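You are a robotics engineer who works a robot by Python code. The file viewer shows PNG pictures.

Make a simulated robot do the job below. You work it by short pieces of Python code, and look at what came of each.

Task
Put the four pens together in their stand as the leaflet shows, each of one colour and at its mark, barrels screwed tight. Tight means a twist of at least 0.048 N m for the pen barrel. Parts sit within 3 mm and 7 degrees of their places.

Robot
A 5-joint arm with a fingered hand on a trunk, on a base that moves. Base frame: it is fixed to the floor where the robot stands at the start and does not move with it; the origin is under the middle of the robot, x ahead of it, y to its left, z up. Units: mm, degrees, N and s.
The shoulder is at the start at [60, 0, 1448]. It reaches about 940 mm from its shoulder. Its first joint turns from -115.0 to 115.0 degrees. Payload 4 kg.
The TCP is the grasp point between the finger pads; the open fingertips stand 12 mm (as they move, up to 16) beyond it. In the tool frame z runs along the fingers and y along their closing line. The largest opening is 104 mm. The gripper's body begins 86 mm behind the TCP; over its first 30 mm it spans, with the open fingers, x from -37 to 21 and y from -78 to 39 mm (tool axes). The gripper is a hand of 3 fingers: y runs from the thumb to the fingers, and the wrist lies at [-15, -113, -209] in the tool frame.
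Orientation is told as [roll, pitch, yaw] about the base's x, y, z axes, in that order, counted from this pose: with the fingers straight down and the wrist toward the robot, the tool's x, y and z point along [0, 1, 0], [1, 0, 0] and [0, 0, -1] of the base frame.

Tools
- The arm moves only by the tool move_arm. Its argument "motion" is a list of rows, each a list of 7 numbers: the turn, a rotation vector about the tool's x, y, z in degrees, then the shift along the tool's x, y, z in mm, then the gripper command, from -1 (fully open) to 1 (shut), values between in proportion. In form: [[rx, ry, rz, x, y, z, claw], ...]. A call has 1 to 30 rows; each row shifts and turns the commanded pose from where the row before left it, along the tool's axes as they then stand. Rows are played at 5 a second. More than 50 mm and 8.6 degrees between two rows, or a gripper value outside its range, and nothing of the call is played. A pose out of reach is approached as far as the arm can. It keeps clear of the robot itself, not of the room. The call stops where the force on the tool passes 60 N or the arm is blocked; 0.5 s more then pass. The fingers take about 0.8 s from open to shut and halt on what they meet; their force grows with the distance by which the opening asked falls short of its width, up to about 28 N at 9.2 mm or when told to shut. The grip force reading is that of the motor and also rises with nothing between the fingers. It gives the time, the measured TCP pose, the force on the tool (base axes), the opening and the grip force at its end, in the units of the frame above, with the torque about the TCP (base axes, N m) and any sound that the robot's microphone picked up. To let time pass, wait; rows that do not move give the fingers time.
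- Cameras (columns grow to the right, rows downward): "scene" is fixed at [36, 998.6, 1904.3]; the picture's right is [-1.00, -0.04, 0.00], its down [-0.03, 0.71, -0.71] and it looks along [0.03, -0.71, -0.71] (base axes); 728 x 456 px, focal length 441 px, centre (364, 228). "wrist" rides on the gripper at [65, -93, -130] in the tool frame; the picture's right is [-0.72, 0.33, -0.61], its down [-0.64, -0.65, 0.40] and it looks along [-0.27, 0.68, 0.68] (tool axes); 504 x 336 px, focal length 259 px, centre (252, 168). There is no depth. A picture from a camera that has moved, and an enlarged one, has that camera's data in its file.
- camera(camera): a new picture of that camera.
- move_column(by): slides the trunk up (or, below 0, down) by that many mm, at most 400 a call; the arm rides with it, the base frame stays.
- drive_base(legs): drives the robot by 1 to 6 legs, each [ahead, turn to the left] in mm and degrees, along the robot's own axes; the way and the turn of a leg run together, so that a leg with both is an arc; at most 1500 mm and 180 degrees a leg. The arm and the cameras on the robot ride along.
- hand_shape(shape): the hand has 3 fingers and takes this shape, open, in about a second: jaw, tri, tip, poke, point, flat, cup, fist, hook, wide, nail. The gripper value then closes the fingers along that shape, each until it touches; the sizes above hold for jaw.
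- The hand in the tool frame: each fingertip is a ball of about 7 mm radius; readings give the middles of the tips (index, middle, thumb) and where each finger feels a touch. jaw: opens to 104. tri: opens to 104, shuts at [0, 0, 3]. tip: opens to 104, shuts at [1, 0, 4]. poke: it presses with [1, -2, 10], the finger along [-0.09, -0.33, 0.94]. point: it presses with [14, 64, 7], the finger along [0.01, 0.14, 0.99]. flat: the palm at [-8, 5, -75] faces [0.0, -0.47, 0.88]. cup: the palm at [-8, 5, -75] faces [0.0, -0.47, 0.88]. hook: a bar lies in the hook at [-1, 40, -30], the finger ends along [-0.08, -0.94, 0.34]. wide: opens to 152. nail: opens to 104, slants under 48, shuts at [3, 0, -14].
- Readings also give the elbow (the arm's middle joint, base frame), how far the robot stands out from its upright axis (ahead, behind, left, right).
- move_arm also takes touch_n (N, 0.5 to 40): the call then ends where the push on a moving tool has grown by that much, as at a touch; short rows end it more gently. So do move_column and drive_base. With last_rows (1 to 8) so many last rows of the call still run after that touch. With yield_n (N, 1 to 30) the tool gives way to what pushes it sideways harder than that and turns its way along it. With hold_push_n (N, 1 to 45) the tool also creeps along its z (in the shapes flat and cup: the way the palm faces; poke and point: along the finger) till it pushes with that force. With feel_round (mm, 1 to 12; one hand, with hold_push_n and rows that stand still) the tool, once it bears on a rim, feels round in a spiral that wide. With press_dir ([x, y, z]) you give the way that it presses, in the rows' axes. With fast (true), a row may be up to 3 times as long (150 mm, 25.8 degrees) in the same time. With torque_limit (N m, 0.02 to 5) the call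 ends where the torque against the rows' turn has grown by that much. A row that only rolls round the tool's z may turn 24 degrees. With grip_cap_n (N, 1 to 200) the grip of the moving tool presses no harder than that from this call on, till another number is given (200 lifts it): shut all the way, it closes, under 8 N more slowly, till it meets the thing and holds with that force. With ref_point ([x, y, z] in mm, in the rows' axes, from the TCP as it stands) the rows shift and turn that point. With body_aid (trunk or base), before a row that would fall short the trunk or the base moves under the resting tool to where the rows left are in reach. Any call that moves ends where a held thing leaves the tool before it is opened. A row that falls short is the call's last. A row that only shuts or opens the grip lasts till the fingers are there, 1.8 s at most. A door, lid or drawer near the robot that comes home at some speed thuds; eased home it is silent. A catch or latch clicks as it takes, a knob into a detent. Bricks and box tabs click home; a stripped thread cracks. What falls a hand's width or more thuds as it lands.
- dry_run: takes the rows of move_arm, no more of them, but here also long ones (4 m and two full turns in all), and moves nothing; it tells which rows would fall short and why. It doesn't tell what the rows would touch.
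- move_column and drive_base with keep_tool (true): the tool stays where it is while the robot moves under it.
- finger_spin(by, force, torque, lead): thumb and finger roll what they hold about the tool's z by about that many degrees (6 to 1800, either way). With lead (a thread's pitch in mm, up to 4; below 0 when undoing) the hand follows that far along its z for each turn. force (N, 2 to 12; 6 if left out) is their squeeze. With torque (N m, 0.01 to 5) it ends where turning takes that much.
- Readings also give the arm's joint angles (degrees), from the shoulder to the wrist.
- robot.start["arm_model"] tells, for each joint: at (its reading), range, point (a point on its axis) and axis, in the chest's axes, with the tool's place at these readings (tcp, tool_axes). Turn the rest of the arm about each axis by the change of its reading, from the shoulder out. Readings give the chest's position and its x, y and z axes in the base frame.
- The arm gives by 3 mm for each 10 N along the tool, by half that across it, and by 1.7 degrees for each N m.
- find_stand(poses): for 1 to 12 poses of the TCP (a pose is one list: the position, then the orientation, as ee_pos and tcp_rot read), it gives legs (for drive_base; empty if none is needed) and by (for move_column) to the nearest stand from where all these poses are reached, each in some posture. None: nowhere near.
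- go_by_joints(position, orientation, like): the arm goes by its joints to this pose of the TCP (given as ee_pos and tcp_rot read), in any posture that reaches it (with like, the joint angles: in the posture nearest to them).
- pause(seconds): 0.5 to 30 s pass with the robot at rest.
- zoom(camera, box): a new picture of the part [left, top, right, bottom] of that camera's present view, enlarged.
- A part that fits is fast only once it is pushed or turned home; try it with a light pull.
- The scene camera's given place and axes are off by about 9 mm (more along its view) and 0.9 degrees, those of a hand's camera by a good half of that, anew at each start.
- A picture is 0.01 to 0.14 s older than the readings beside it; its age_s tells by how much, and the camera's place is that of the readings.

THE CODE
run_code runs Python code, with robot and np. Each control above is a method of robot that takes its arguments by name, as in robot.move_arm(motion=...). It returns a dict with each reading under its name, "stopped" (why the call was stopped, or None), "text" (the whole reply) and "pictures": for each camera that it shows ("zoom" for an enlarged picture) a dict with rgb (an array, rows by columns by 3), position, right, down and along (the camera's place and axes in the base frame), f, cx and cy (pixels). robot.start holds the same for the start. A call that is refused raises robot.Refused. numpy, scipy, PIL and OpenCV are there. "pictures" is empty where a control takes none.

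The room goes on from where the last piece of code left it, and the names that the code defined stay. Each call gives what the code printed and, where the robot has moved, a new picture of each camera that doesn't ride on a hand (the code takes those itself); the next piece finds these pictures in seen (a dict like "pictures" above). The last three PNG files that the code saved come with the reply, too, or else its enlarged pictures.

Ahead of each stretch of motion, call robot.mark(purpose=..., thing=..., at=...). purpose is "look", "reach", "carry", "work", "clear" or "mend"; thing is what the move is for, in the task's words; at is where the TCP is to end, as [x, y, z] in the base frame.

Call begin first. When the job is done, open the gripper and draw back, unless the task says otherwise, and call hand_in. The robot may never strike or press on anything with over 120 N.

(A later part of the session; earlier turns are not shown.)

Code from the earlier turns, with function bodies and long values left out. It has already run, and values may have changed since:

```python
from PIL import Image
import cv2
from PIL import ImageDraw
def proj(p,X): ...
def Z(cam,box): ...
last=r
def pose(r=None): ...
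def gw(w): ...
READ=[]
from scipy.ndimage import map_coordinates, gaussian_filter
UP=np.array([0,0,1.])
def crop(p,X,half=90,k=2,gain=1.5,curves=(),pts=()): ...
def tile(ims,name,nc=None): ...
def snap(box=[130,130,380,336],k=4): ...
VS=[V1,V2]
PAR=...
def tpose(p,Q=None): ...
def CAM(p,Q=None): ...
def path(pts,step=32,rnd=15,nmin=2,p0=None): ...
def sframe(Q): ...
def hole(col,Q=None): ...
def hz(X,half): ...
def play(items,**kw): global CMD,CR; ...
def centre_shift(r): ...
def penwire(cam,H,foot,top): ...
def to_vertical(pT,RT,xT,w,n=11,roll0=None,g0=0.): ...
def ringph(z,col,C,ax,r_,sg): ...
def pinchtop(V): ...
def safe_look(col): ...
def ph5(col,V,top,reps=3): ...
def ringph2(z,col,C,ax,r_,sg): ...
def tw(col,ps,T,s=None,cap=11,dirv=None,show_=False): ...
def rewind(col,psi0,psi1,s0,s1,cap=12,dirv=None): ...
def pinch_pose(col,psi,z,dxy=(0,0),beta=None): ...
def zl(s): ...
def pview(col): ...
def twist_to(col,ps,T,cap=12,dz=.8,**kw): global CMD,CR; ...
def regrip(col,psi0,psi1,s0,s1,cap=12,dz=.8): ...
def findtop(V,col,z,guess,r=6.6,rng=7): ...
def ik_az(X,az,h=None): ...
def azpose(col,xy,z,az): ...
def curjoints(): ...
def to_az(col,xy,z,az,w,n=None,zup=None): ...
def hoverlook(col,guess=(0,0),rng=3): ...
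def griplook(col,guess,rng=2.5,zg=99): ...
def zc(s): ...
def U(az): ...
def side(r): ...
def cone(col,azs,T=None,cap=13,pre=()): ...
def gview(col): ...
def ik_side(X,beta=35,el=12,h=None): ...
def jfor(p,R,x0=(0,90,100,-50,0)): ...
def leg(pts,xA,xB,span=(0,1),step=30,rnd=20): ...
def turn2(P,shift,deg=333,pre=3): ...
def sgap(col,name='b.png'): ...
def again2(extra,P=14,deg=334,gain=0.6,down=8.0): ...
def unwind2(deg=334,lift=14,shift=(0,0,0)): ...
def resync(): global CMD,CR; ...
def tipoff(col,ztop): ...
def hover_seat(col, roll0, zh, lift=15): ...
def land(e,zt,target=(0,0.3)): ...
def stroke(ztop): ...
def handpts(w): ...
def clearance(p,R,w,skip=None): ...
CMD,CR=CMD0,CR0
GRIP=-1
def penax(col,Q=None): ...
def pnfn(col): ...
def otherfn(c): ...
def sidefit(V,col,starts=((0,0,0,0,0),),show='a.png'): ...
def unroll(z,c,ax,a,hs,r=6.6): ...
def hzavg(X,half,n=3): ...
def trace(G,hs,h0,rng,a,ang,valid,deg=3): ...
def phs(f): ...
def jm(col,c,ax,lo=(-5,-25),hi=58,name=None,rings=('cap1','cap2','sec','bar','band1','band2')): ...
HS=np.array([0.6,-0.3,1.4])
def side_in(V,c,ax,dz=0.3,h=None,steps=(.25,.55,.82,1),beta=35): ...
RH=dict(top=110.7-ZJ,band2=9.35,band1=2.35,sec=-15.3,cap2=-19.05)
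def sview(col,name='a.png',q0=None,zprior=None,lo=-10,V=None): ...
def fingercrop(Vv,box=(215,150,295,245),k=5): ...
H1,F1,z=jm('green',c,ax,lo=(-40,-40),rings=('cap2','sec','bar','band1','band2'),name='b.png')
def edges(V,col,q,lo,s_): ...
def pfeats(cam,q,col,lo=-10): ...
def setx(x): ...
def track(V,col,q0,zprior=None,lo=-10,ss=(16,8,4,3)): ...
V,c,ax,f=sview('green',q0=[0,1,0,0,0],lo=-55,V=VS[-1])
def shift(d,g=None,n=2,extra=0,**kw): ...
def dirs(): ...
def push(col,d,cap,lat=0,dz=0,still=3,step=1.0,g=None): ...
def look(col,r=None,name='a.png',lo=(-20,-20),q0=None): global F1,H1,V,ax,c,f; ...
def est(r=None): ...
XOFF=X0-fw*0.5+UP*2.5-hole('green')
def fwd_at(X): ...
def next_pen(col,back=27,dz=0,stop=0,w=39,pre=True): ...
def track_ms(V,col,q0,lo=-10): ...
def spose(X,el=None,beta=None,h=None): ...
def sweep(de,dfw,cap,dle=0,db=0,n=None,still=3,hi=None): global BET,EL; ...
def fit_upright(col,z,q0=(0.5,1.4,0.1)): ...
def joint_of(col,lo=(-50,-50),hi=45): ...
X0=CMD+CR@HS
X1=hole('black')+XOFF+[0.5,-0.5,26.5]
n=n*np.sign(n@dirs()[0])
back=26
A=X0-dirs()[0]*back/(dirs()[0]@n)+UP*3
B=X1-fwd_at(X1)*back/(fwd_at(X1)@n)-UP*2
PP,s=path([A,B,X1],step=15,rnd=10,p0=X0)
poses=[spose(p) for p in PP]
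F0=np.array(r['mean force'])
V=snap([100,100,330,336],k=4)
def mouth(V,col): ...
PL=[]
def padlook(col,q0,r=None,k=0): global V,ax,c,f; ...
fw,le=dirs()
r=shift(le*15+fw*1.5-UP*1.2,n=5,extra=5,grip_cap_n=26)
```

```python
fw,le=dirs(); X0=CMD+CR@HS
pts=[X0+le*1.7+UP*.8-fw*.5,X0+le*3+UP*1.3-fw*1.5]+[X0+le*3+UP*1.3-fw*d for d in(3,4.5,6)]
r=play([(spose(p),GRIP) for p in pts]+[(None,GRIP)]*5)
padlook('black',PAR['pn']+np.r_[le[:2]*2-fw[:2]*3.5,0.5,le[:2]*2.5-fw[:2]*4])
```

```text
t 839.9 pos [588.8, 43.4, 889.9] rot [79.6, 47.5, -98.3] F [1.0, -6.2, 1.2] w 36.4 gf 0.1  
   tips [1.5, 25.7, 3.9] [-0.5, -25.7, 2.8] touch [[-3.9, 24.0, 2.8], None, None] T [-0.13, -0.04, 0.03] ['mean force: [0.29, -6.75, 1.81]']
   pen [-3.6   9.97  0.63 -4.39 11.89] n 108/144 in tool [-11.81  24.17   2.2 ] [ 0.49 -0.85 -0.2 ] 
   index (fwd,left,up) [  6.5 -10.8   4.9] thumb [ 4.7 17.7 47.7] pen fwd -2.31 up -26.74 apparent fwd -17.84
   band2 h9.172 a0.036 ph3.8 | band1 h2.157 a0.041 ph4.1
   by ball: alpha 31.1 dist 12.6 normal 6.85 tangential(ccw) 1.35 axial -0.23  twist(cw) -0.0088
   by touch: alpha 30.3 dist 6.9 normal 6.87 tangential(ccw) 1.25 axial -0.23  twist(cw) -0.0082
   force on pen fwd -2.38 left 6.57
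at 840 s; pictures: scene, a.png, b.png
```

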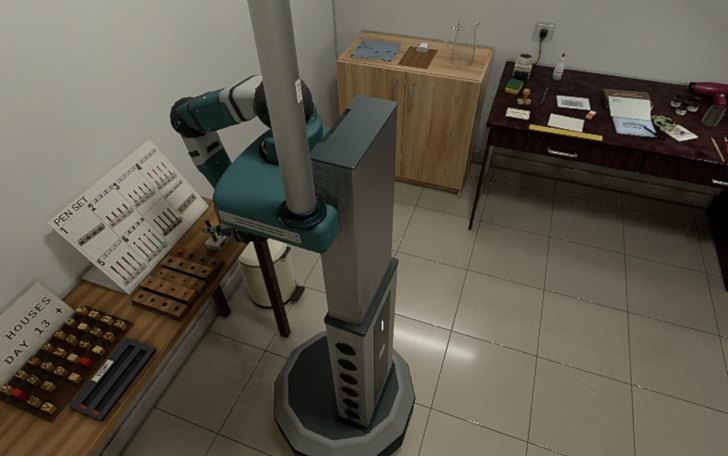

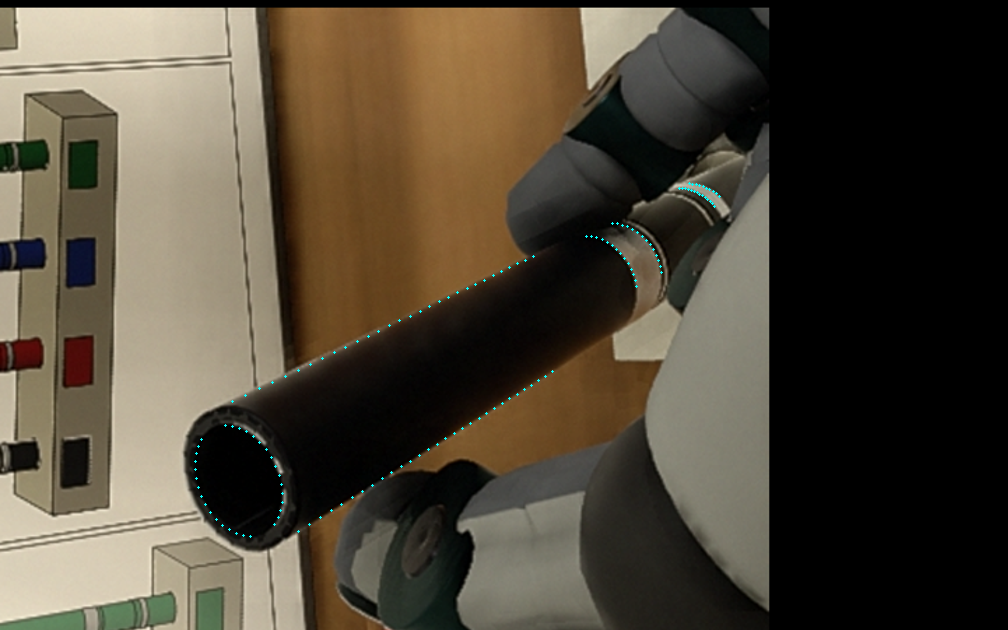

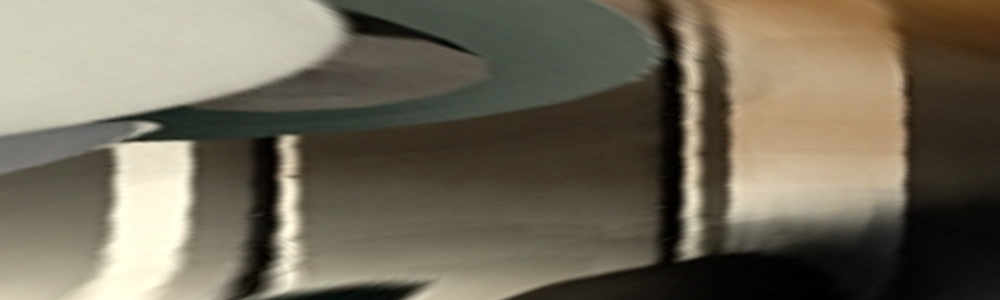

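```python
def arc(a0,a1,rad=12.3,n=4):
    fw,le=dirs(); X0=CMD+CR@HS; P=lambda a:rad*(-np.sin(np.radians(a))*fw+np.cos(np.radians(a))*le)
    r=play([(spose(X0+P(a)-P(a0)),GRIP) for a in np.linspace(a0,a1,n+1)[1:]]+[(None,GRIP)]*5)
    d=(P(a1)-P(a0))[:2]/rad; padlook('black',PAR['pn']+np.r_[d*8.5,0,d*12]); print('   rings',{k:round(phs(v),1) for k,v in jm('black',c,ax,lo=(10,-20),hi=50,rings=('cap2','sec','bar','band1','band2'),z=hz(c-ax*5,17))[1].items()})
print({k:round(phs(v),1) for k,v in jm('black',c,ax,lo=(10,-20),hi=50,rings=('cap2','sec','bar','band1','band2'),z=hz(c-ax*5,17))[1].items()})
arc(20,56,n=5)
```

```text
band2 h9.103 a0.035 ph4.8 | band1 h2.122 a0.042 ph4.9 | bar h0.632 a0.038 ph3.9 | sec h-15.512 a0.067 ph0.8 | cap2 h-19.505 a0.055 ph5.1
   bar-sec 16.144  band1-sec 17.634  band2-sec 24.615  band width 6.981
{'band2': np.float64(4.8), 'band1': np.float64(4.9), 'bar': np.float64(3.9), 'sec': np.float64(0.8), 'cap2': np.float64(5.1)}
t 842.4 pos [581.3, 41.3, 889.8] rot [79.8, 47.7, -99.0] F [0.2, -1.6, 1.7] w 33.4 gf 0.1  
   tips [0.2, 24.4, 5.1] [-0.5, -25.7, 2.8] touch [[-5.0, 27.3, 11.0], None, None] T [-0.05, -0.02, -0.02] ['mean force: [0.79, -1.03, 1.05]']
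   pen [-3.08  7.61  0.93 -3.85  8.39] n 109/144 in tool [-11.26  23.52   9.9 ] [ 0.54 -0.82 -0.19] 
   index (fwd,left,up) [ -0.8 -10.7   6.4] thumb [-3.2 18.  47.5] pen fwd 5.69 up -27.23 apparent fwd -12.24
   band2 h9.180 a0.035 ph14.7 | band1 h2.170 a0.033 ph0.4
   by ball: alpha -4.3 dist 10.7 normal 0.83 tangential(ccw) -1.16 axial -0.69  twist(cw) 0.0075
   by touch: alpha 24.6 dist 7.4 normal 1.29 tangential(ccw) -0.61 axial -0.69  twist(cw) 0.0040
   force on pen fwd -1.09 left 0.91
   band2 h9.144 a0.035 ph0.7 | band1 h2.106 a0.032 ph0.5 | bar h0.618 a0.036 ph0.6 | sec h-15.528 a0.050 ph0.7 | cap2 h-19.430 a0.037 ph4.6
   bar-sec 16.146  band1-sec 17.634  band2-sec 24.671  band width 7.037
   rings {'band2': np.float64(0.7), 'band1': np.float64(0.5), 'bar': np.float64(0.6), 'sec': np.float64(0.7), 'cap2': np.float64(4.6)}
at 842 s; pictures: scene, a.png, b.png
```

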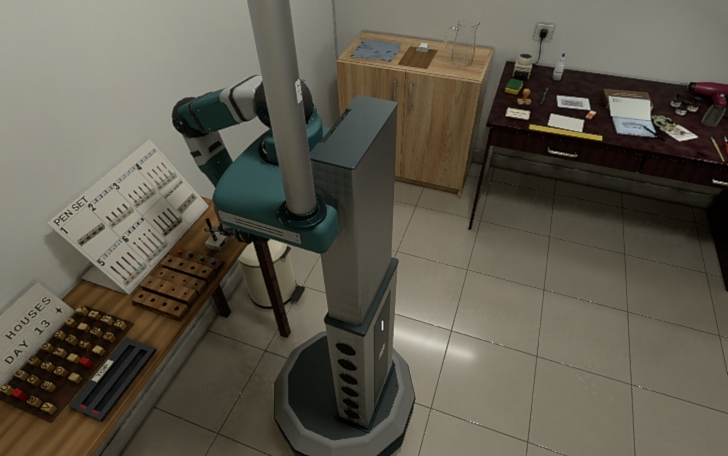

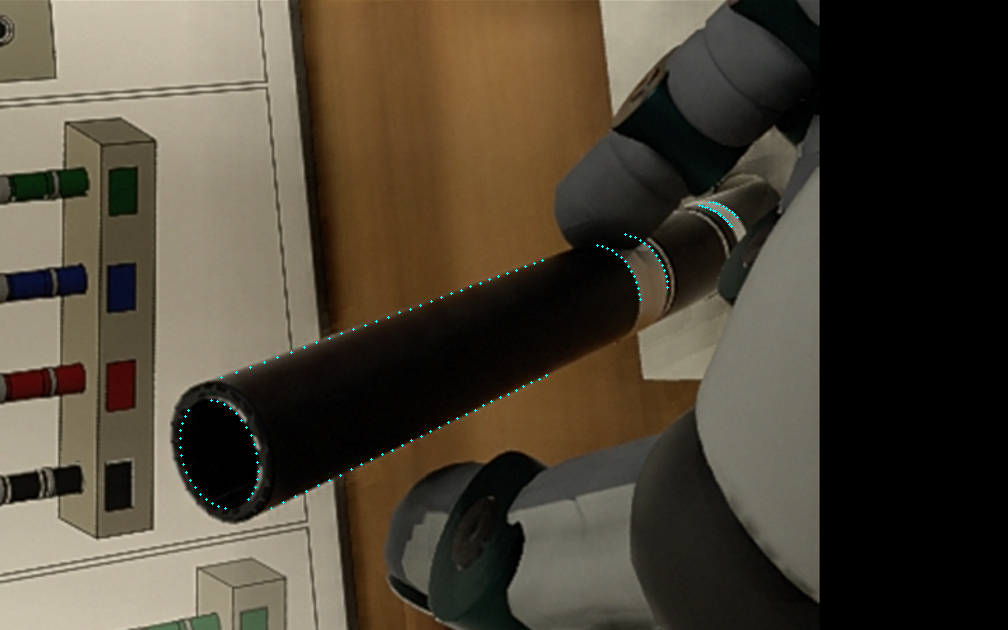

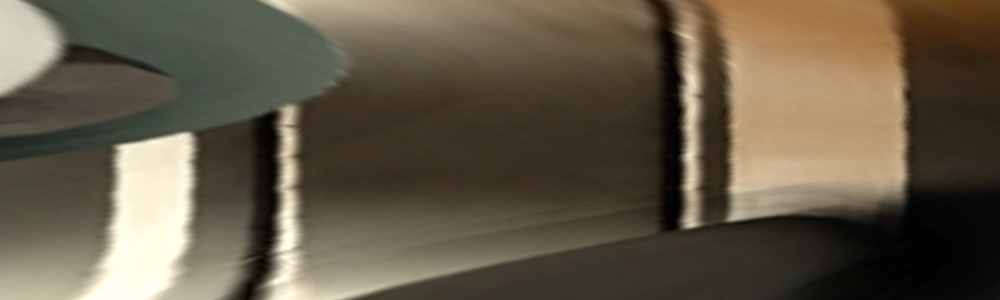

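```python
for i in range(203,232):
    r_=READ[i]; p,R=pose(r_); T=np.array(r_['torque']); F=np.array(r_.get('mean force',r_['contact_force']))
    print(i,r_['time'],'pos',np.round(p-hole('green'),1),'rot',r_['tcp_rot'],'roll',r_['joint angles'][6],'gf',r_['finger_force'],'F',F,'T',T,'stop',(r_['stopped'] or '')[:110])
```

```text
203 537.4 pos [ 49.4 -13.4 170. ] rot [0.0, 37.2, 148.3] roll 168.3 gf 0.0 F [-0.3 -0.4 -0.2] T [ 0.02 -0.01  0.01] stop 
204 540.1 pos [  1.4   2.2 126.6] rot [-5.9, 0.4, -40.4] roll -9.9 gf 0.2 F [ 1.1 -0.1 -0.8] T [ 0.03 -0.01  0.03] stop 
205 542.4 pos [  1.5   1.6 106.4] rot [-5.8, 0.4, -40.5] roll -9.7 gf 11.3 F [ 0.25 -0.06  0.02] T [ 0.03 -0.02 -0.03] stop 
206 544.7 pos [ 11.9 -11.5 104.4] rot [-4.9, 7.8, -40.4] roll -10.0 gf 11.2 F [-1.76  0.85  0.38] T [-0.02  0.06  0.01] stop 
207 546.0 pos [ 12.7 -12.7 104.2] rot [-5.0, 8.6, -40.3] roll -10.1 gf 10.9 F [-1.86  0.94  0.27] T [ 0.01  0.02 -0.01] stop 
208 547.3 pos [ 12.2 -13.3 105.4] rot [5.1, 8.8, -58.5] roll 10.6 gf 11.1 F [-2.2  1.   0.8] T [0.05 0.01 0.  ] stop 
209 549.3 pos [ 12.1 -13.7 105.7] rot [5.1, 8.7, -58.5] roll 10.5 gf 10.7 F [-1.92  0.97  0.49] T [-0.02  0.   -0.03] stop 
210 550.1 pos [ 11.6 -13.7 105.9] rot [9.8, 8.6, -66.6] roll 19.8 gf 10.6 F [-1.8 -0.2  0.7] T [0.01 0.03 0.  ] stop 
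211 551.0 pos [ 12.2 -14.8 105.8] rot [15.5, 8.2, -75.0] roll 29.7 gf 11.5 F [-1.8  1.  -0.3] T [ 0.01  0.07 -0.01] stop 
212 551.8 pos [ 12.  -14.9 105.5] rot [21.3, 7.6, -82.1] roll 38.8 gf 11.1 F [-1.3  1.3  0.2] T [-0.04  0.04 -0.03] stop 
213 558.4 pos [ 15.8 -12.2 104.2] rot [-15.6, 8.5, -22.9] roll -30.1 gf 12.1 F [-2.12  0.97  0.33] T [ 0.01 -0.01 -0.01] stop 
214 559.9 pos [ 12.8 -15.7 105.9] rot [14.5, 8.8, -73.9] roll 28.6 gf 12.0 F [-1.9  0.1  0.4] T [-0.02  0.03  0.02] stop 
215 566.8 pos [ 17.  -15.6 102.7] rot [-7.5, 21.4, -26.0] roll -24.8 gf 12.2 F [-1.77  0.83  1.86] T [ 0.   -0.03  0.  ] stop 
216 568.5 pos [ 19.4 -19.1 101.7] rot [-6.7, 23.7, -25.2] roll -25.2 gf 12.3 F [-3.2   1.2   2.58] T [ 0.   -0.04  0.01] stop 
217 570.7 pos [ 18.8 -20.7 102.6] rot [5.9, 24.0, -70.7] roll 23.0 gf 11.7 F [-4.2  0.7  1. ] T [-0.01  0.02  0.02] stop stopped in row 7: the torque grew by the amount asked; the commanded pose is now the measured one
218 571.5 pos [ 18.5 -20.7 102.5] rot [8.5, 23.4, -77.7] roll 30.8 gf 12.0 F [-3.4  0.8  3.2] T [-0.01  0.02  0.04] stop 
219 577.3 pos [ 18.8 -16.8 101.4] rot [-8.8, 23.2, -19.9] roll -31.1 gf 13.6 F [-2.86  1.63  1.17] T [ 0.01 -0.04  0.02] stop 
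220 579.0 pos [ 19.3 -19.4 102.1] rot [8.2, 23.5, -76.7] roll 29.6 gf 3.5 F [-0.2 -0.5  0.2] T [ 0.03 -0.01  0.  ] stop stopped in row 4: the held thing left the tool; the commanded pose is now the measured one
221 582.3 pos [ -2.4  13.6 135.8] rot [0.0, 37.0, 15.2] roll -58.8 gf 0.1 F [-0.2 -0.9  0.1] T [ 0.03 -0.05  0.05] stop 
222 583.5 pos [ -0.5  11.4 101.8] rot [0.0, 36.9, 15.0] roll -58.6 gf 0.2 F [-0.5  0.9 -0.1] T [ 0.   -0.01 -0.01] stop 
223 586.5 pos [ 25.    8.  100.2] rot [-0.2, 36.9, 14.9] roll -57.0 gf 12.9 F [-1.36  0.08  0.19] T [ 0.02 -0.05 -0.02] stop 
224 588.2 pos [25.4  8.3 97.9] rot [-0.2, 36.9, 14.9] roll -56.9 gf 13.4 F [-1.52  0.53  2.82] T [ 0.06 -0.03  0.02] stop 
225 588.7 pos [27.2  8.9 97.9] rot [-0.1, 37.0, 14.9] roll -56.7 gf 12.7 F [-3.1  1.5  2.9] T [ 0.06  0.   -0.02] stop 
226 590.0 pos [ 23.9 -17.   96.7] rot [0.0, 37.3, -40.2] roll -8.1 gf 4.3 F [ 0.7  1.1 -1.5] T [-0.04  0.05 -0.01] stop stopped in row 4: the held thing left the tool; the commanded pose is now the measured one
227 591.9 pos [-11.4  -4.6 172.9] rot [-0.4, 36.8, 9.6] roll -56.2 gf 0.1 F [ 0.4 -0.4 -0.1] T [ 0.01  0.01 -0.01] stop 
228 592.8 pos [-11.3  -4.6 172.7] rot [-0.2, 36.9, 9.6] roll -56.0 gf 0.1 F [ 0.4 -0.2  1.3] T [-0.01 -0.02  0.02] stop 
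229 594.3 pos [ -9.6  -5.3 138.3] rot [-0.2, 36.9, 9.6] roll -56.0 gf 5.9 F [-0.4 -0.7 -0.5] T [-0.01  0.03  0.  ] stop 
230 598.0 pos [  1.5   2.2 102.3] rot [-0.3, 36.7, 9.5] roll -54.4 gf 7.8 F [ 0.27  0.05 -0.25] T [ 0.   -0.02 -0.02] stop 
231 599.2 pos [  2.5   1.7 103.3] rot [-0.4, 36.8, 9.4] roll -54.4 gf 24.5 F [ 1.99  0.45 -0.03] T [ 0.18 -0.28  0.02] stop 
at 842 s; pictures: none, as the robot has not moved
```

```python
X0=CMD+CR@HS; Xa=hole('black')+XOFF+[0.5,0.3,25]; Xb=hole('black')+XOFF+[0.6,0.0,1.5]
items=[(spose(X0+(Xa-X0)*k),gw(37)) for k in(.35,.75,1)]+[(spose(Xa+(Xb-Xa)*k,beta=48-8*k),gw(37-7*k)) for k in(.3,.7,1)]; BET=40
print([clearance(p,R,52*(1-g),'black')[:2] for (p,R),g in items])
robot.mark(purpose='reach',thing='black pen barrel',at=items[-1][0][0].tolist())
r=play(items,grip_cap_n=12)
look('black',r,q0=[-0.3,1.5,0,0,0],lo=(-40,-40))
```

```text
[array([15., 32.]), array([ 9., 29.]), array([ 5., 27.]), array([ 4., 21.]), array([ 3., 14.]), array([ 3., 10.])]
t 844.1 pos [589.9, 27.8, 865.5] rot [81.2, 39.8, -95.8] F [-0.3, -0.5, -0.3] w 30.4 gf 0.0  
   tips [-0.2, 22.5, 4.8] [0.1, -22.7, 3.4] touch None T [-0.01, 0.0, -0.01] []
   force fwd -0.24 left -0.53 up -0.30 []
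   pen [ 0.    0.82 -0.23  0.16 -0.04] n 115/156 in tool [-1.15  2.01  1.68] [ 0.76 -0.64 -0.11] 
   index (fwd,left,up) [  3.2 -16.  -12.8] thumb [ 1.9 18.3 16.6] pen fwd 1.49 up -2.35 apparent fwd -0.76
   band2 h9.271 a0.024 ph3.3 | band1 h2.277 a0.026 ph3.0 | bar h0.613 a0.026 ph2.4 | sec h-15.525 a0.031 ph2.1 | cap2 h-19.183 a0.024 ph5.8
   bar-sec 16.138  band1-sec 17.802  band2-sec 24.796  band width 6.994
   bar-sec phase 0.3  ratio 2.5454
at 844 s; pictures: scene, a.png, b.png
```

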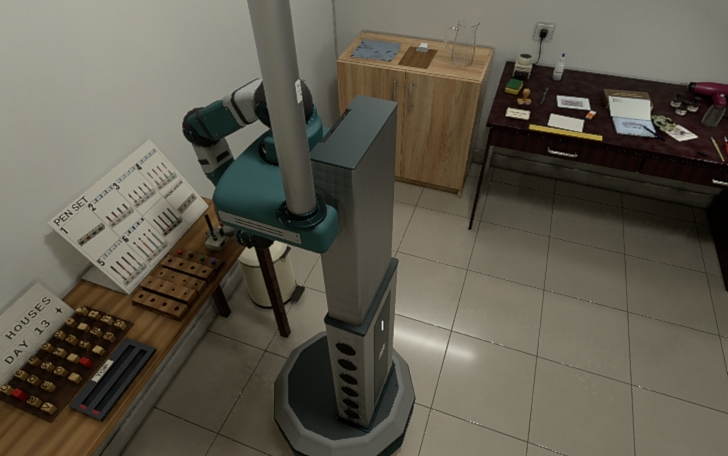

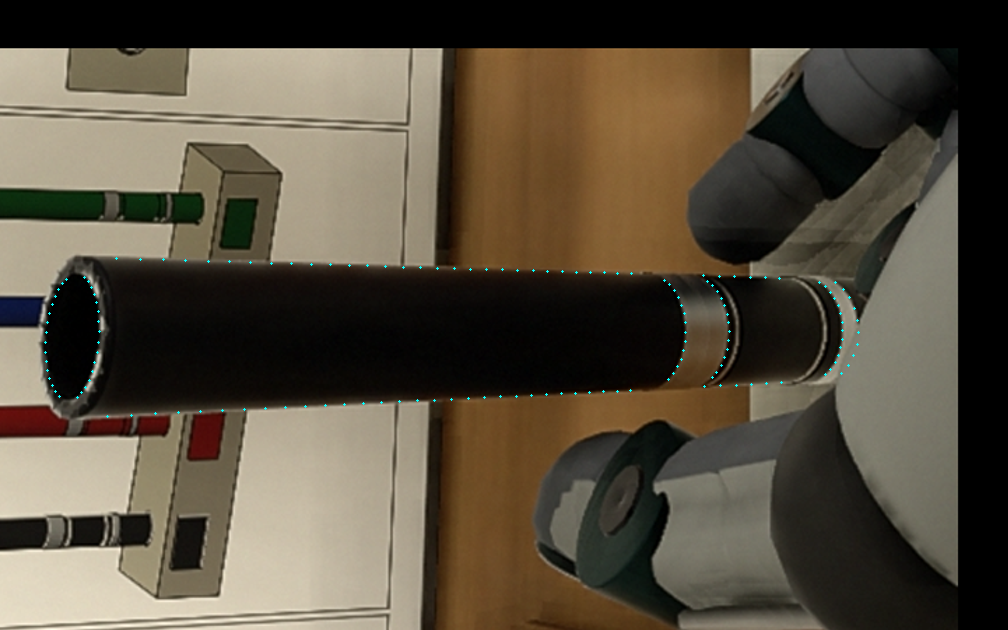

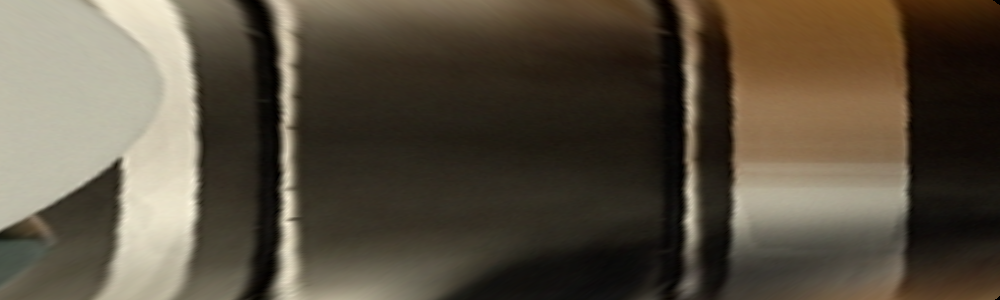

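```python
robot.mark(purpose='work',thing='black pen barrel',at=(CMD+dirs()[0]*9).tolist())
Hk0,Fk0=dict(H1),dict(F1); fw,le=dirs(); r=shift(fw*0.8-UP*2.0,g=1,n=1,extra=1,grip_cap_n=12); XC_black=CMD+CR@HS
r=play([(None,1)]*2,grip_cap_n=18); r=play([(None,1)]*3,grip_cap_n=24)
PAR['pn']=np.r_[np.array([0,.8])-fw[:2]*4.5-le[:2]*1,1.5,-fw[:2]*5.5-le[:2]*3.5]
look('black',r,q0=PAR['pn'],lo=(5,-15)); est()
```

```text
t 846.0 pos [589.8, 26.9, 864.3] rot [81.2, 39.8, -95.8] F [0.9, -2.1, -0.7] w 13.8 gf 12.1  
   tips [1.3, 12.0, 4.3] [-1.2, -13.2, 2.2] touch [[-1.8, 8.5, 0.2], None, [2.1, -11.3, -4.0]] T [-0.11, 0.01, 0.02] []
t 846.9 pos [594.1, 26.1, 864.1] rot [80.9, 39.6, -95.9] F [7.0, -3.4, 4.0] w 10.1 gf 18.1  
   tips [1.5, 2.3, 0.7] [0.3, -7.4, -0.2] touch [[2.3, 6.5, -6.1], None, [1.9, -6.8, -9.0]] T [-0.11, 0.02, -0.02] ['mean force: [3.74, -1.8, 1.57]']
t 847.6 pos [594.5, 25.8, 863.9] rot [80.8, 39.6, -95.8] F [8.5, -2.7, 3.7] w 8.2 gf 24.0  
   tips [1.7, 1.4, 0.3] [0.7, -5.7, 0.2] touch [[1.6, 6.2, -6.2], None, [1.7, -6.3, -8.9]] T [-0.13, 0.08, 0.0] ['mean force: [8.56, -2.96, 2.91]']
   force fwd 8.83 left -2.03 up 2.91 []
   pen [ -9.02  -1.83   0.66 -11.84  -4.38] n 96/144 in tool [ -1.01   2.14 -11.9 ] [ 0.77 -0.55 -0.32] 
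   index (fwd,left,up) [12.3  1.8 -1.4] thumb [11.8  8.2  1.7] pen fwd -11.37 up 1.87 apparent fwd -10.25
   band2 h9.114 a0.036 ph11.9 | band1 h2.111 a0.034 ph13.1 | bar h0.639 a0.037 ph12.3 | sec h-14.938 a0.181 ph12.1 | cap2 h-20.217 a0.043 ph3.8
   bar-sec 15.578  band1-sec 17.049  band2-sec 24.053  band width 7.003
   bar-sec phase 0.2  ratio 2.4345
   touch idx [ 6.3 -3.5 -2. ] thumb [3.8 6.3 5.8] alpha [61. 31.] couple 144 G 25.2 T 5.4  twist est 0.095
at 848 s; pictures: scene, a.png, b.png
```

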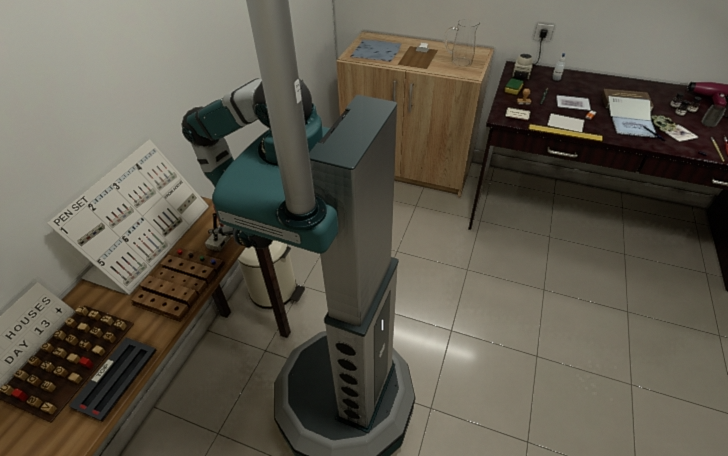

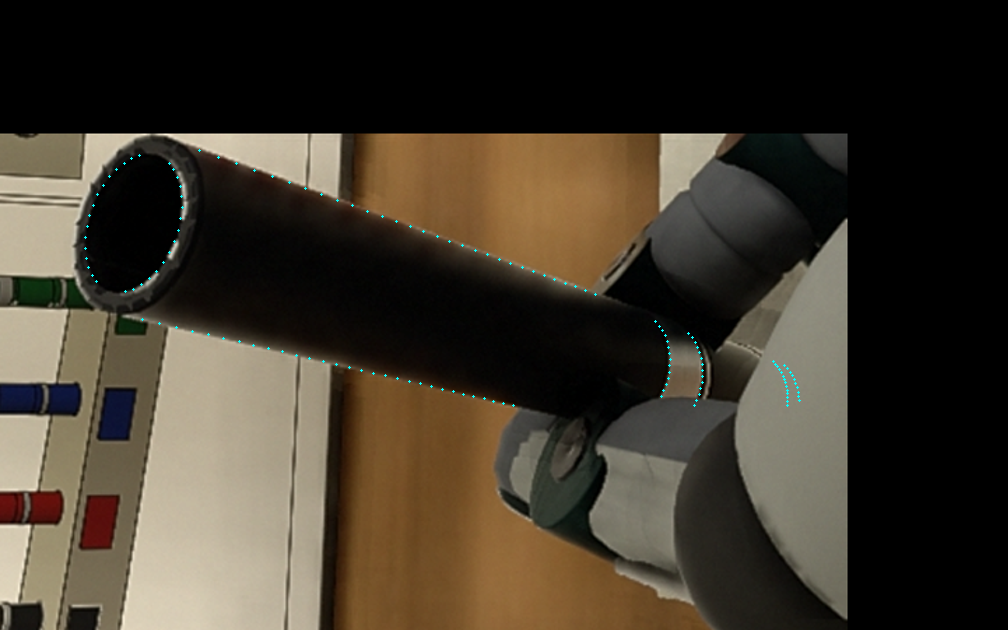

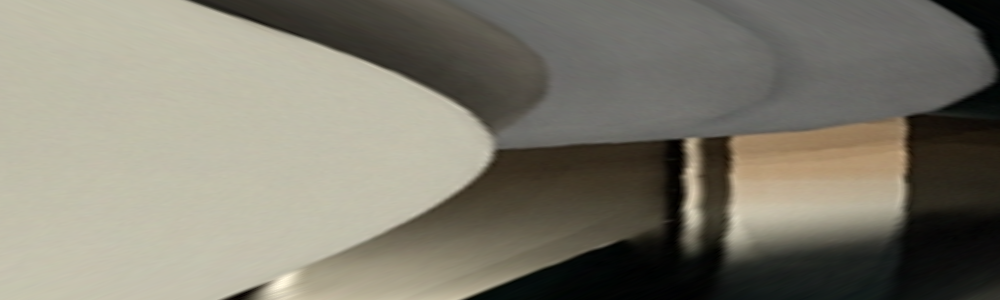

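```python
r=play([(None,gw(31)),(None,gw(31))])
look('black',r,q0=[0,0.8,0,0,0],lo=(-40,-40)); Hk1,Fk1=dict(H1),dict(F1)
```

```text
t 850.1 pos [594.1, 25.3, 865.1] rot [80.8, 39.6, -95.8] F [0.0, 0.5, 0.0] w 32.2 gf 0.1  
   tips [-0.4, 22.9, 4.1] [-0.1, -22.8, 2.8] touch None T [0.03, 0.0, 0.01] ['mean force: [1.12, 0.22, 0.64]']
   force fwd 1.09 left 0.34 up 0.64 []
   pen [-0.7   2.07  0.28 -0.42 -0.33] n 101/156 in tool [-3.63 -1.   -4.03] [ 0.76 -0.63 -0.13] 
   index (fwd,left,up) [  8.6 -19.7 -13.7] thumb [ 7.3 15.4 15.6] pen fwd -4.58 up -1.61 apparent fwd -6.02
   band2 h9.246 a0.023 ph13.3 | band1 h2.226 a0.028 ph13.7 | bar h0.580 a0.029 ph13.4 | sec h-15.395 a0.066 ph8.5 | cap2 h-18.485 a0.045 ph2.5
   bar-sec 15.974  band1-sec 17.620  band2-sec 24.640  band width 7.020
   bar-sec phase 4.8  ratio 2.5099
at 850 s; pictures: scene, a.png, b.png
```

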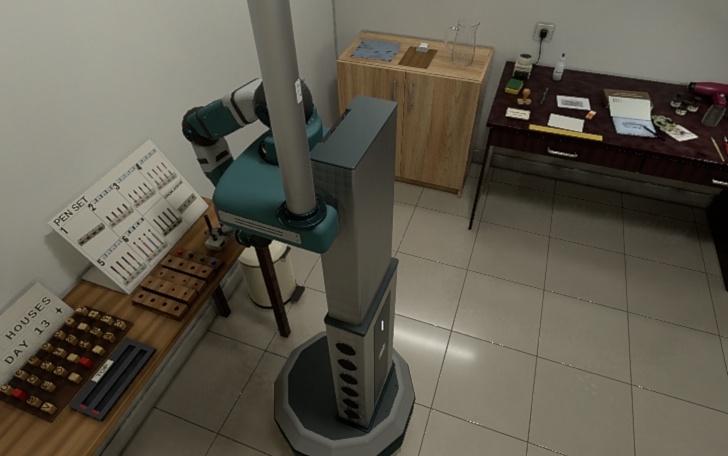

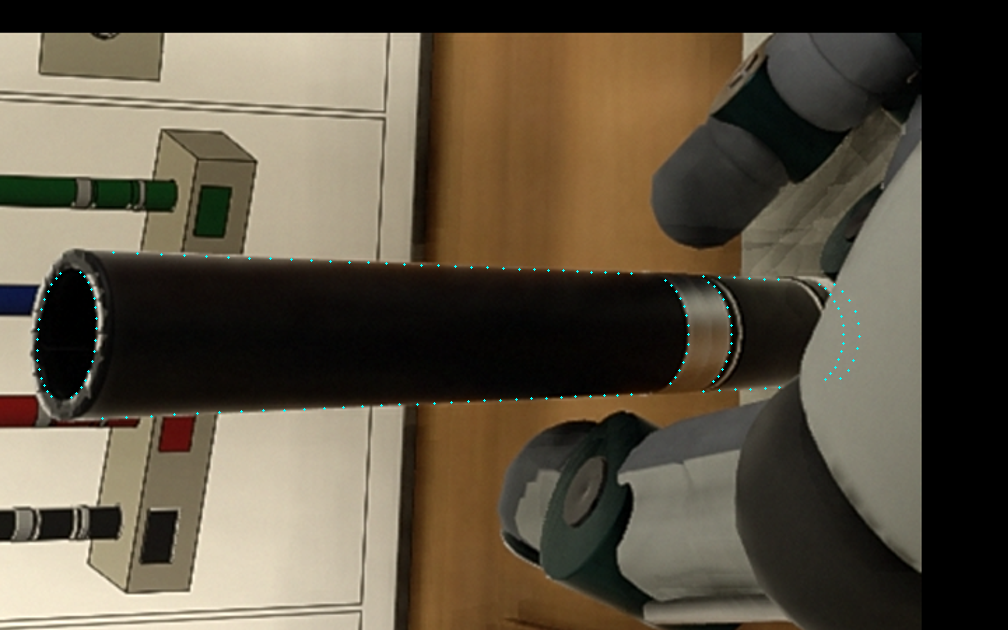

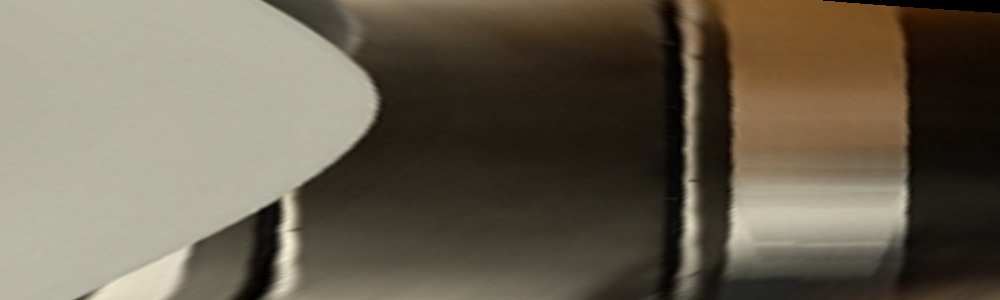

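```python
for i in(-6,-5,-4,-3,-2,-1): print(READ[i]['time'],READ[i]['ee_pos'],READ[i]['robot x, y, heading'],READ[i]['chest position'],READ[i]['joint angles'])
fw,le=dirs(); r=shift(-fw*5.5+le*1.5,n=2)
look('black',r,q0=[0,0.8,0,0,0],lo=(-40,-40)); Hk1,Fk1=dict(H1),dict(F1); print(pose()[0]-CMD)
```

```text
842.4 [581.3, 41.3, 889.8] [178.2, 242.6, -19.8] [179.8, 239.9, 1447.0] [10.2, 106.4, 0.0, 103.3, 0.0, -87.1, 128.1]
844.1 [589.9, 27.8, 865.5] [178.2, 242.6, -19.8] [179.9, 240.0, 1447.0] [11.9, 111.7, 0.0, 94.1, 0.0, -87.1, 120.2]
846.0 [589.8, 26.9, 864.3] [178.2, 242.6, -19.8] [180.0, 239.8, 1447.0] [12.0, 112.0, 0.0, 93.5, 0.0, -86.9, 120.2]
846.9 [594.1, 26.1, 864.1] [178.3, 242.5, -19.8] [180.3, 239.6, 1447.4] [11.9, 111.5, 0.0, 93.7, 0.0, -86.6, 119.8]
847.6 [594.5, 25.8, 863.9] [178.3, 242.6, -19.8] [180.3, 239.8, 1447.3] [12.0, 111.5, 0.0, 93.7, 0.0, -86.5, 119.7]
850.1 [594.1, 25.3, 865.1] [178.2, 242.6, -19.8] [179.8, 240.7, 1447.4] [12.0, 111.4, 0.0, 93.5, 0.0, -86.1, 119.7]
t 851.0 pos [584.8, 30.1, 863.2] rot [80.7, 39.8, -96.4] F [0.4, 0.3, -0.2] w 32.2 gf 0.1  
   tips [-0.4, 22.9, 4.1] [-0.1, -22.8, 2.8] touch None T [0.01, -0.02, 0.02] []
   force fwd 0.36 left 0.34 up -0.20 []
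   pen [0.36 2.17 0.78 0.12 0.02] n 118/156 in tool [2.38 0.7  6.35] [ 0.76 -0.64 -0.12] 
   index (fwd,left,up) [ -2.7 -15.5 -16.1] thumb [-3.9 19.2 13.6] pen fwd 6.65 up 0.57 apparent fwd 7.23
   band2 h8.748 a0.016 ph6.2 | band1 h2.254 a0.017 ph13.0 | bar h0.574 a0.025 ph13.2 | sec h-15.463 a0.032 ph6.8 | cap2 h-19.106 a0.021 ph5.6
   bar-sec 16.037  band1-sec 17.717  band2-sec 24.212  band width 6.495
   bar-sec phase 6.3  ratio 2.7279
[-0.66  0.37 -1.44]
at 851 s; pictures: scene, a.png, b.png
```

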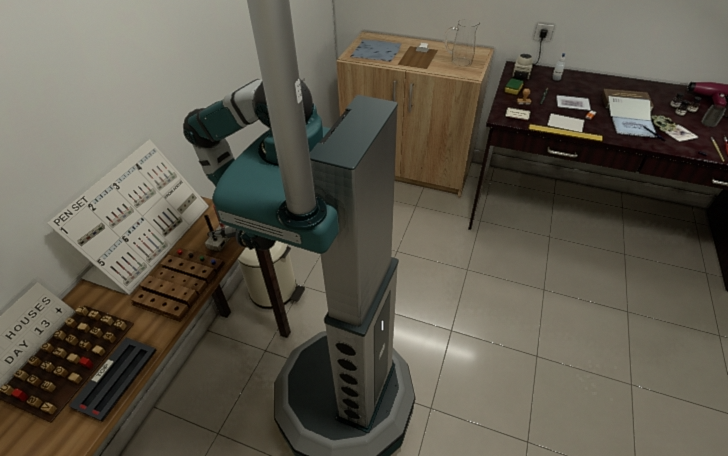

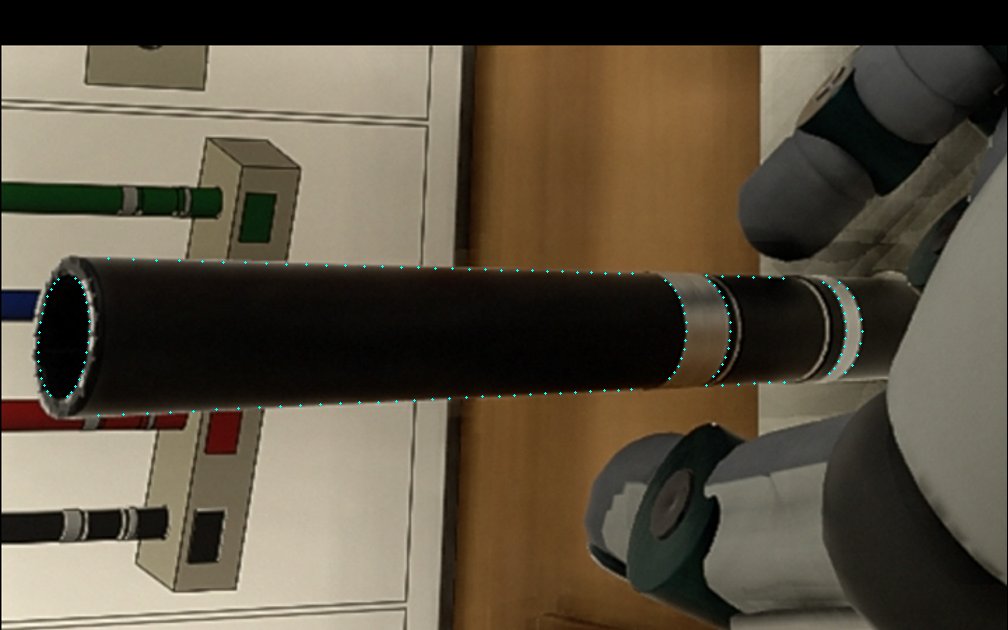

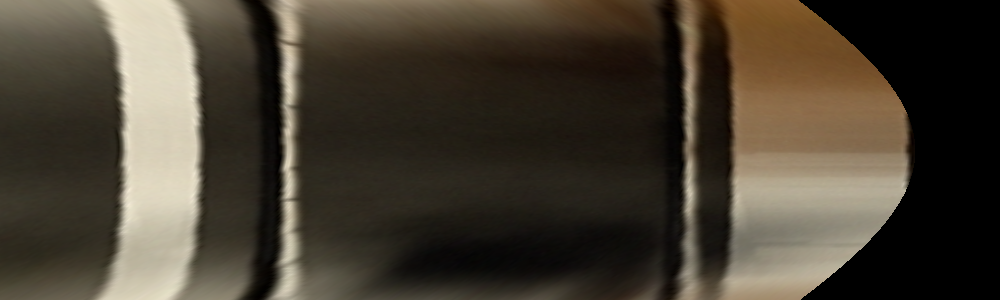

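```python
old=[v for v in VS if 203<=v.get('read',-1)<=222 and v['rgb'].shape[0]>500]
seen_=set(); ims=[]; sel=[]
for v in old:
    if v['read'] in seen_: continue
    seen_.add(v['read']); sel.append(v); PAR.setdefault('e%d'%v['i'],np.zeros(6)); cam=CAM(v)
    im=crop(v,proj(cam,hole('green')+[4,-4,32]),70,2.2,1.8); ImageDraw.Draw(im).text((3,3),str(v['read']),fill=(255,255,0)); ims.append(im)
print([v['read'] for v in sel]); tile(ims,'a.png',4)
```

```text
[203, 204, 206, 207, 209, 210, 211, 212, 213, 214, 215, 216, 217, 218, 219, 220, 221, 222]
at 851 s; pictures: a.png
```

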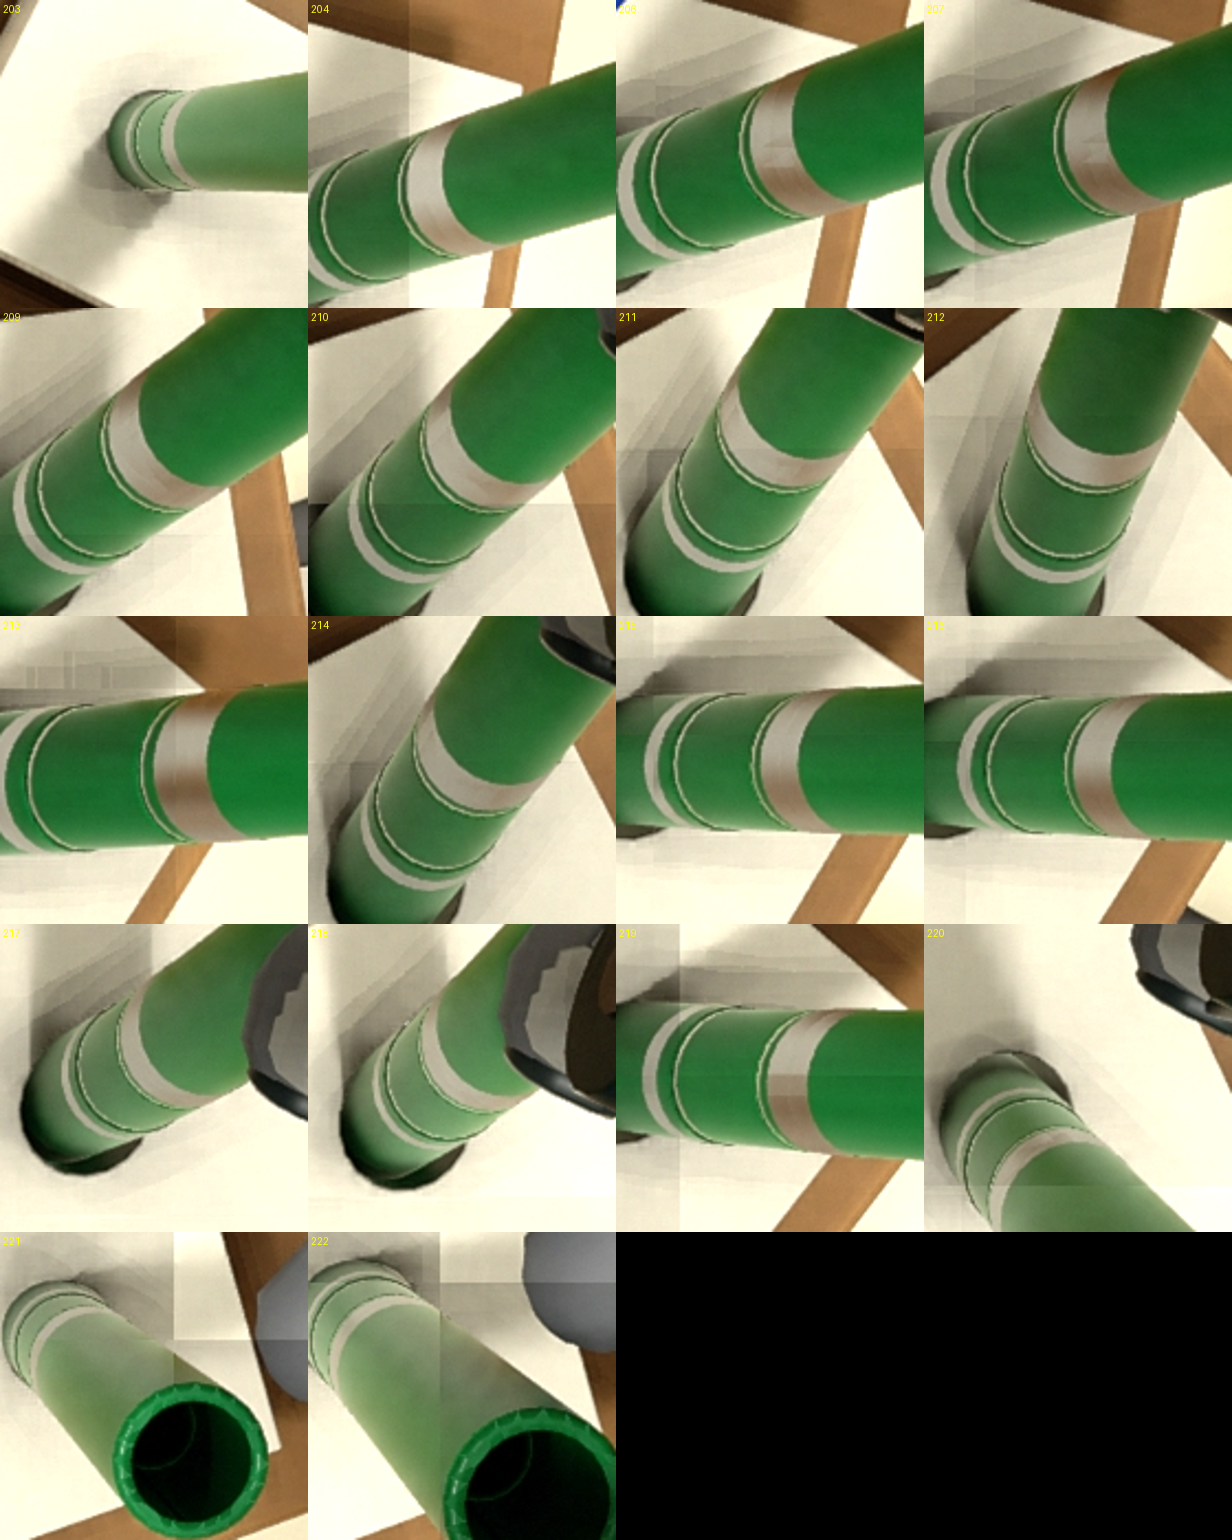

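```python
import inspect
names=[k for k,v in globals().items() if callable(v) and getattr(v,'__module__',None) in (None,'__main__',globals().get('__name__'))]
print(names)
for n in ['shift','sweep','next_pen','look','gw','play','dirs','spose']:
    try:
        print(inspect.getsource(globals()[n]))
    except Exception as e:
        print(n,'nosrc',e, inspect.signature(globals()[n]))
```

```text
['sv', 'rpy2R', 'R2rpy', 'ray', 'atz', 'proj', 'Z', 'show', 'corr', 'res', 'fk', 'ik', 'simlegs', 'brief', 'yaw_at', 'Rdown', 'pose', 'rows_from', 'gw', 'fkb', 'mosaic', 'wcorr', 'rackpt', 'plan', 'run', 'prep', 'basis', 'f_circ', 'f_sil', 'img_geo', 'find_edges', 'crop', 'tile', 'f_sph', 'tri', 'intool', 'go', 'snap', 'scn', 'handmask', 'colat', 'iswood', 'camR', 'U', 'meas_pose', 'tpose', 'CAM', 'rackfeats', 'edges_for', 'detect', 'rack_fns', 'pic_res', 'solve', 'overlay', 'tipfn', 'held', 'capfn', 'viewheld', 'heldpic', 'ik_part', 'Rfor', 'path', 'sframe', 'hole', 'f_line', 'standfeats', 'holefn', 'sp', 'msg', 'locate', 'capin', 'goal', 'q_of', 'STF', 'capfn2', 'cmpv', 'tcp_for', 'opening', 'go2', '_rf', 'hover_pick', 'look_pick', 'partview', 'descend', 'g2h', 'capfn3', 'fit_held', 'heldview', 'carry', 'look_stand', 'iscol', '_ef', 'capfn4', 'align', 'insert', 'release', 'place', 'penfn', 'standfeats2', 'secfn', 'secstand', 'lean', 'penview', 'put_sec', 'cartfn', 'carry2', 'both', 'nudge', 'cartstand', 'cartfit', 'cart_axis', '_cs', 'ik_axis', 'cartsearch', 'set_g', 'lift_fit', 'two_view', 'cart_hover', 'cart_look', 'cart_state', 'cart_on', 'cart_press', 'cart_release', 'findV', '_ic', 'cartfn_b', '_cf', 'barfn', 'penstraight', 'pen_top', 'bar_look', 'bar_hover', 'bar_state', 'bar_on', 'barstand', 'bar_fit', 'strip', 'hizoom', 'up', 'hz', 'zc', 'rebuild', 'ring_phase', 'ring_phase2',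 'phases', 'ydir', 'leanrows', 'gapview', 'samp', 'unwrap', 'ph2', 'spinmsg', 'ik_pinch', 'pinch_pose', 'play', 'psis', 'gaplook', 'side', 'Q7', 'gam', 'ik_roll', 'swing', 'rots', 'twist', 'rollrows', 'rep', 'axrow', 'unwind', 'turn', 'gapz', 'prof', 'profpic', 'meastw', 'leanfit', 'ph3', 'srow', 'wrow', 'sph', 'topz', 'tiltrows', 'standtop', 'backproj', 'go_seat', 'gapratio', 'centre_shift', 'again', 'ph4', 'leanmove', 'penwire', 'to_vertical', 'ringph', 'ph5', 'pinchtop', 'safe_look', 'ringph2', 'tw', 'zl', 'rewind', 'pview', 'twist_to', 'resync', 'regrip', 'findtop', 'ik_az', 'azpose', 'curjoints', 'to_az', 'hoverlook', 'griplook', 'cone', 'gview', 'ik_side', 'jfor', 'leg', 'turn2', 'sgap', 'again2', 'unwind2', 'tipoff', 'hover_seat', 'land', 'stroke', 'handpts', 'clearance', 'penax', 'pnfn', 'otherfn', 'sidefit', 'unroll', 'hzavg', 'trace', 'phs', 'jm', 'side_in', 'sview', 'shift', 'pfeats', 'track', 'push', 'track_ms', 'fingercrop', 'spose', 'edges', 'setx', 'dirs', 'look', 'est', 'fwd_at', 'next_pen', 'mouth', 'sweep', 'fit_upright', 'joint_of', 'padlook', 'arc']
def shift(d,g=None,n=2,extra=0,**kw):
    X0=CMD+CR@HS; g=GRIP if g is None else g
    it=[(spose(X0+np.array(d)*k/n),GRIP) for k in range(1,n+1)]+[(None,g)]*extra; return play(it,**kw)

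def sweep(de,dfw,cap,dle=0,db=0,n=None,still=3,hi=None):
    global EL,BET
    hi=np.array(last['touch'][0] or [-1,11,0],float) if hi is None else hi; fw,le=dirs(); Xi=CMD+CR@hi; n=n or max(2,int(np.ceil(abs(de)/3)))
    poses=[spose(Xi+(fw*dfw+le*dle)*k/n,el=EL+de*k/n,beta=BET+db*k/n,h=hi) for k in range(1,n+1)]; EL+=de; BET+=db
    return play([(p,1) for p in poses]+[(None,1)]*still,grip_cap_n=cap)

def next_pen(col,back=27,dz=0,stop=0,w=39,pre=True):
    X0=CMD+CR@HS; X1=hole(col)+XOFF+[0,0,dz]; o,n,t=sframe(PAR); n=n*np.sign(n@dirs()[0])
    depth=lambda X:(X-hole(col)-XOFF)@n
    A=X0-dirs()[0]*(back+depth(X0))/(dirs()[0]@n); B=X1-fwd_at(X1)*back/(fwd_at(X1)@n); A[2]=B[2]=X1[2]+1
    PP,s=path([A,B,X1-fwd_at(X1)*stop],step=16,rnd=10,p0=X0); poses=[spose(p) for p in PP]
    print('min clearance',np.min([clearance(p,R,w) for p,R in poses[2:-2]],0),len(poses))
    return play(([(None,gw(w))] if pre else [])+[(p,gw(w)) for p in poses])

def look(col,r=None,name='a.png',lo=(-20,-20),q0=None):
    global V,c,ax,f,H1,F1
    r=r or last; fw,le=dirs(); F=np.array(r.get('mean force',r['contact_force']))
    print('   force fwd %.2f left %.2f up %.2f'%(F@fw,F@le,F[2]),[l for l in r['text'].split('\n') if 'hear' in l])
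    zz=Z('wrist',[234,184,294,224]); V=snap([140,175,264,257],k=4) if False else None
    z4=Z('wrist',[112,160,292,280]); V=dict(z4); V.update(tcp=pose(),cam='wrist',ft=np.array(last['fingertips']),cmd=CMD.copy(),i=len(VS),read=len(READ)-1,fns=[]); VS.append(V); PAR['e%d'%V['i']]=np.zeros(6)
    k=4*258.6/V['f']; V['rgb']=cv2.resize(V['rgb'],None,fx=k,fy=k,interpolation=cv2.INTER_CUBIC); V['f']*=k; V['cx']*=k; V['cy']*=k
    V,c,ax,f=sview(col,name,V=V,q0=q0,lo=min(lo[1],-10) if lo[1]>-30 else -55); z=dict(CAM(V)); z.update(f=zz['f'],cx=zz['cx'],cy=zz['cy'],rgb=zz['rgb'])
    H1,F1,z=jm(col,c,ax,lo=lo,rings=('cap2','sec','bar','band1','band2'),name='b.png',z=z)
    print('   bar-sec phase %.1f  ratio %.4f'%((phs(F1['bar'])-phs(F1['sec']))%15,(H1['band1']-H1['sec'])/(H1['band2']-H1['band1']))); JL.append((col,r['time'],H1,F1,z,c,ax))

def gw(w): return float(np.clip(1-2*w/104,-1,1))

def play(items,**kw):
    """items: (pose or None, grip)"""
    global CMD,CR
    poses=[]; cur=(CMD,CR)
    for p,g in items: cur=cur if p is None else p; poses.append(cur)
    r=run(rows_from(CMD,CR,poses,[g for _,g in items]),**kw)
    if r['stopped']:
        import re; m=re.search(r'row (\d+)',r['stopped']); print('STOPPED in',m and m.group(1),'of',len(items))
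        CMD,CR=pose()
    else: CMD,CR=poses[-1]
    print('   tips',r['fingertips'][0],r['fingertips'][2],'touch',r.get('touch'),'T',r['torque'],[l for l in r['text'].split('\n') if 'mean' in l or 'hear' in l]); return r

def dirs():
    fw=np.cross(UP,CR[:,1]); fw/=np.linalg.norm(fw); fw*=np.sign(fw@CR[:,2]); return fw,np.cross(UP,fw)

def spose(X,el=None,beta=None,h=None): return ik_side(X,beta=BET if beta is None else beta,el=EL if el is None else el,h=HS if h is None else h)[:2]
at 851 s; pictures: none, as the robot has not moved
```

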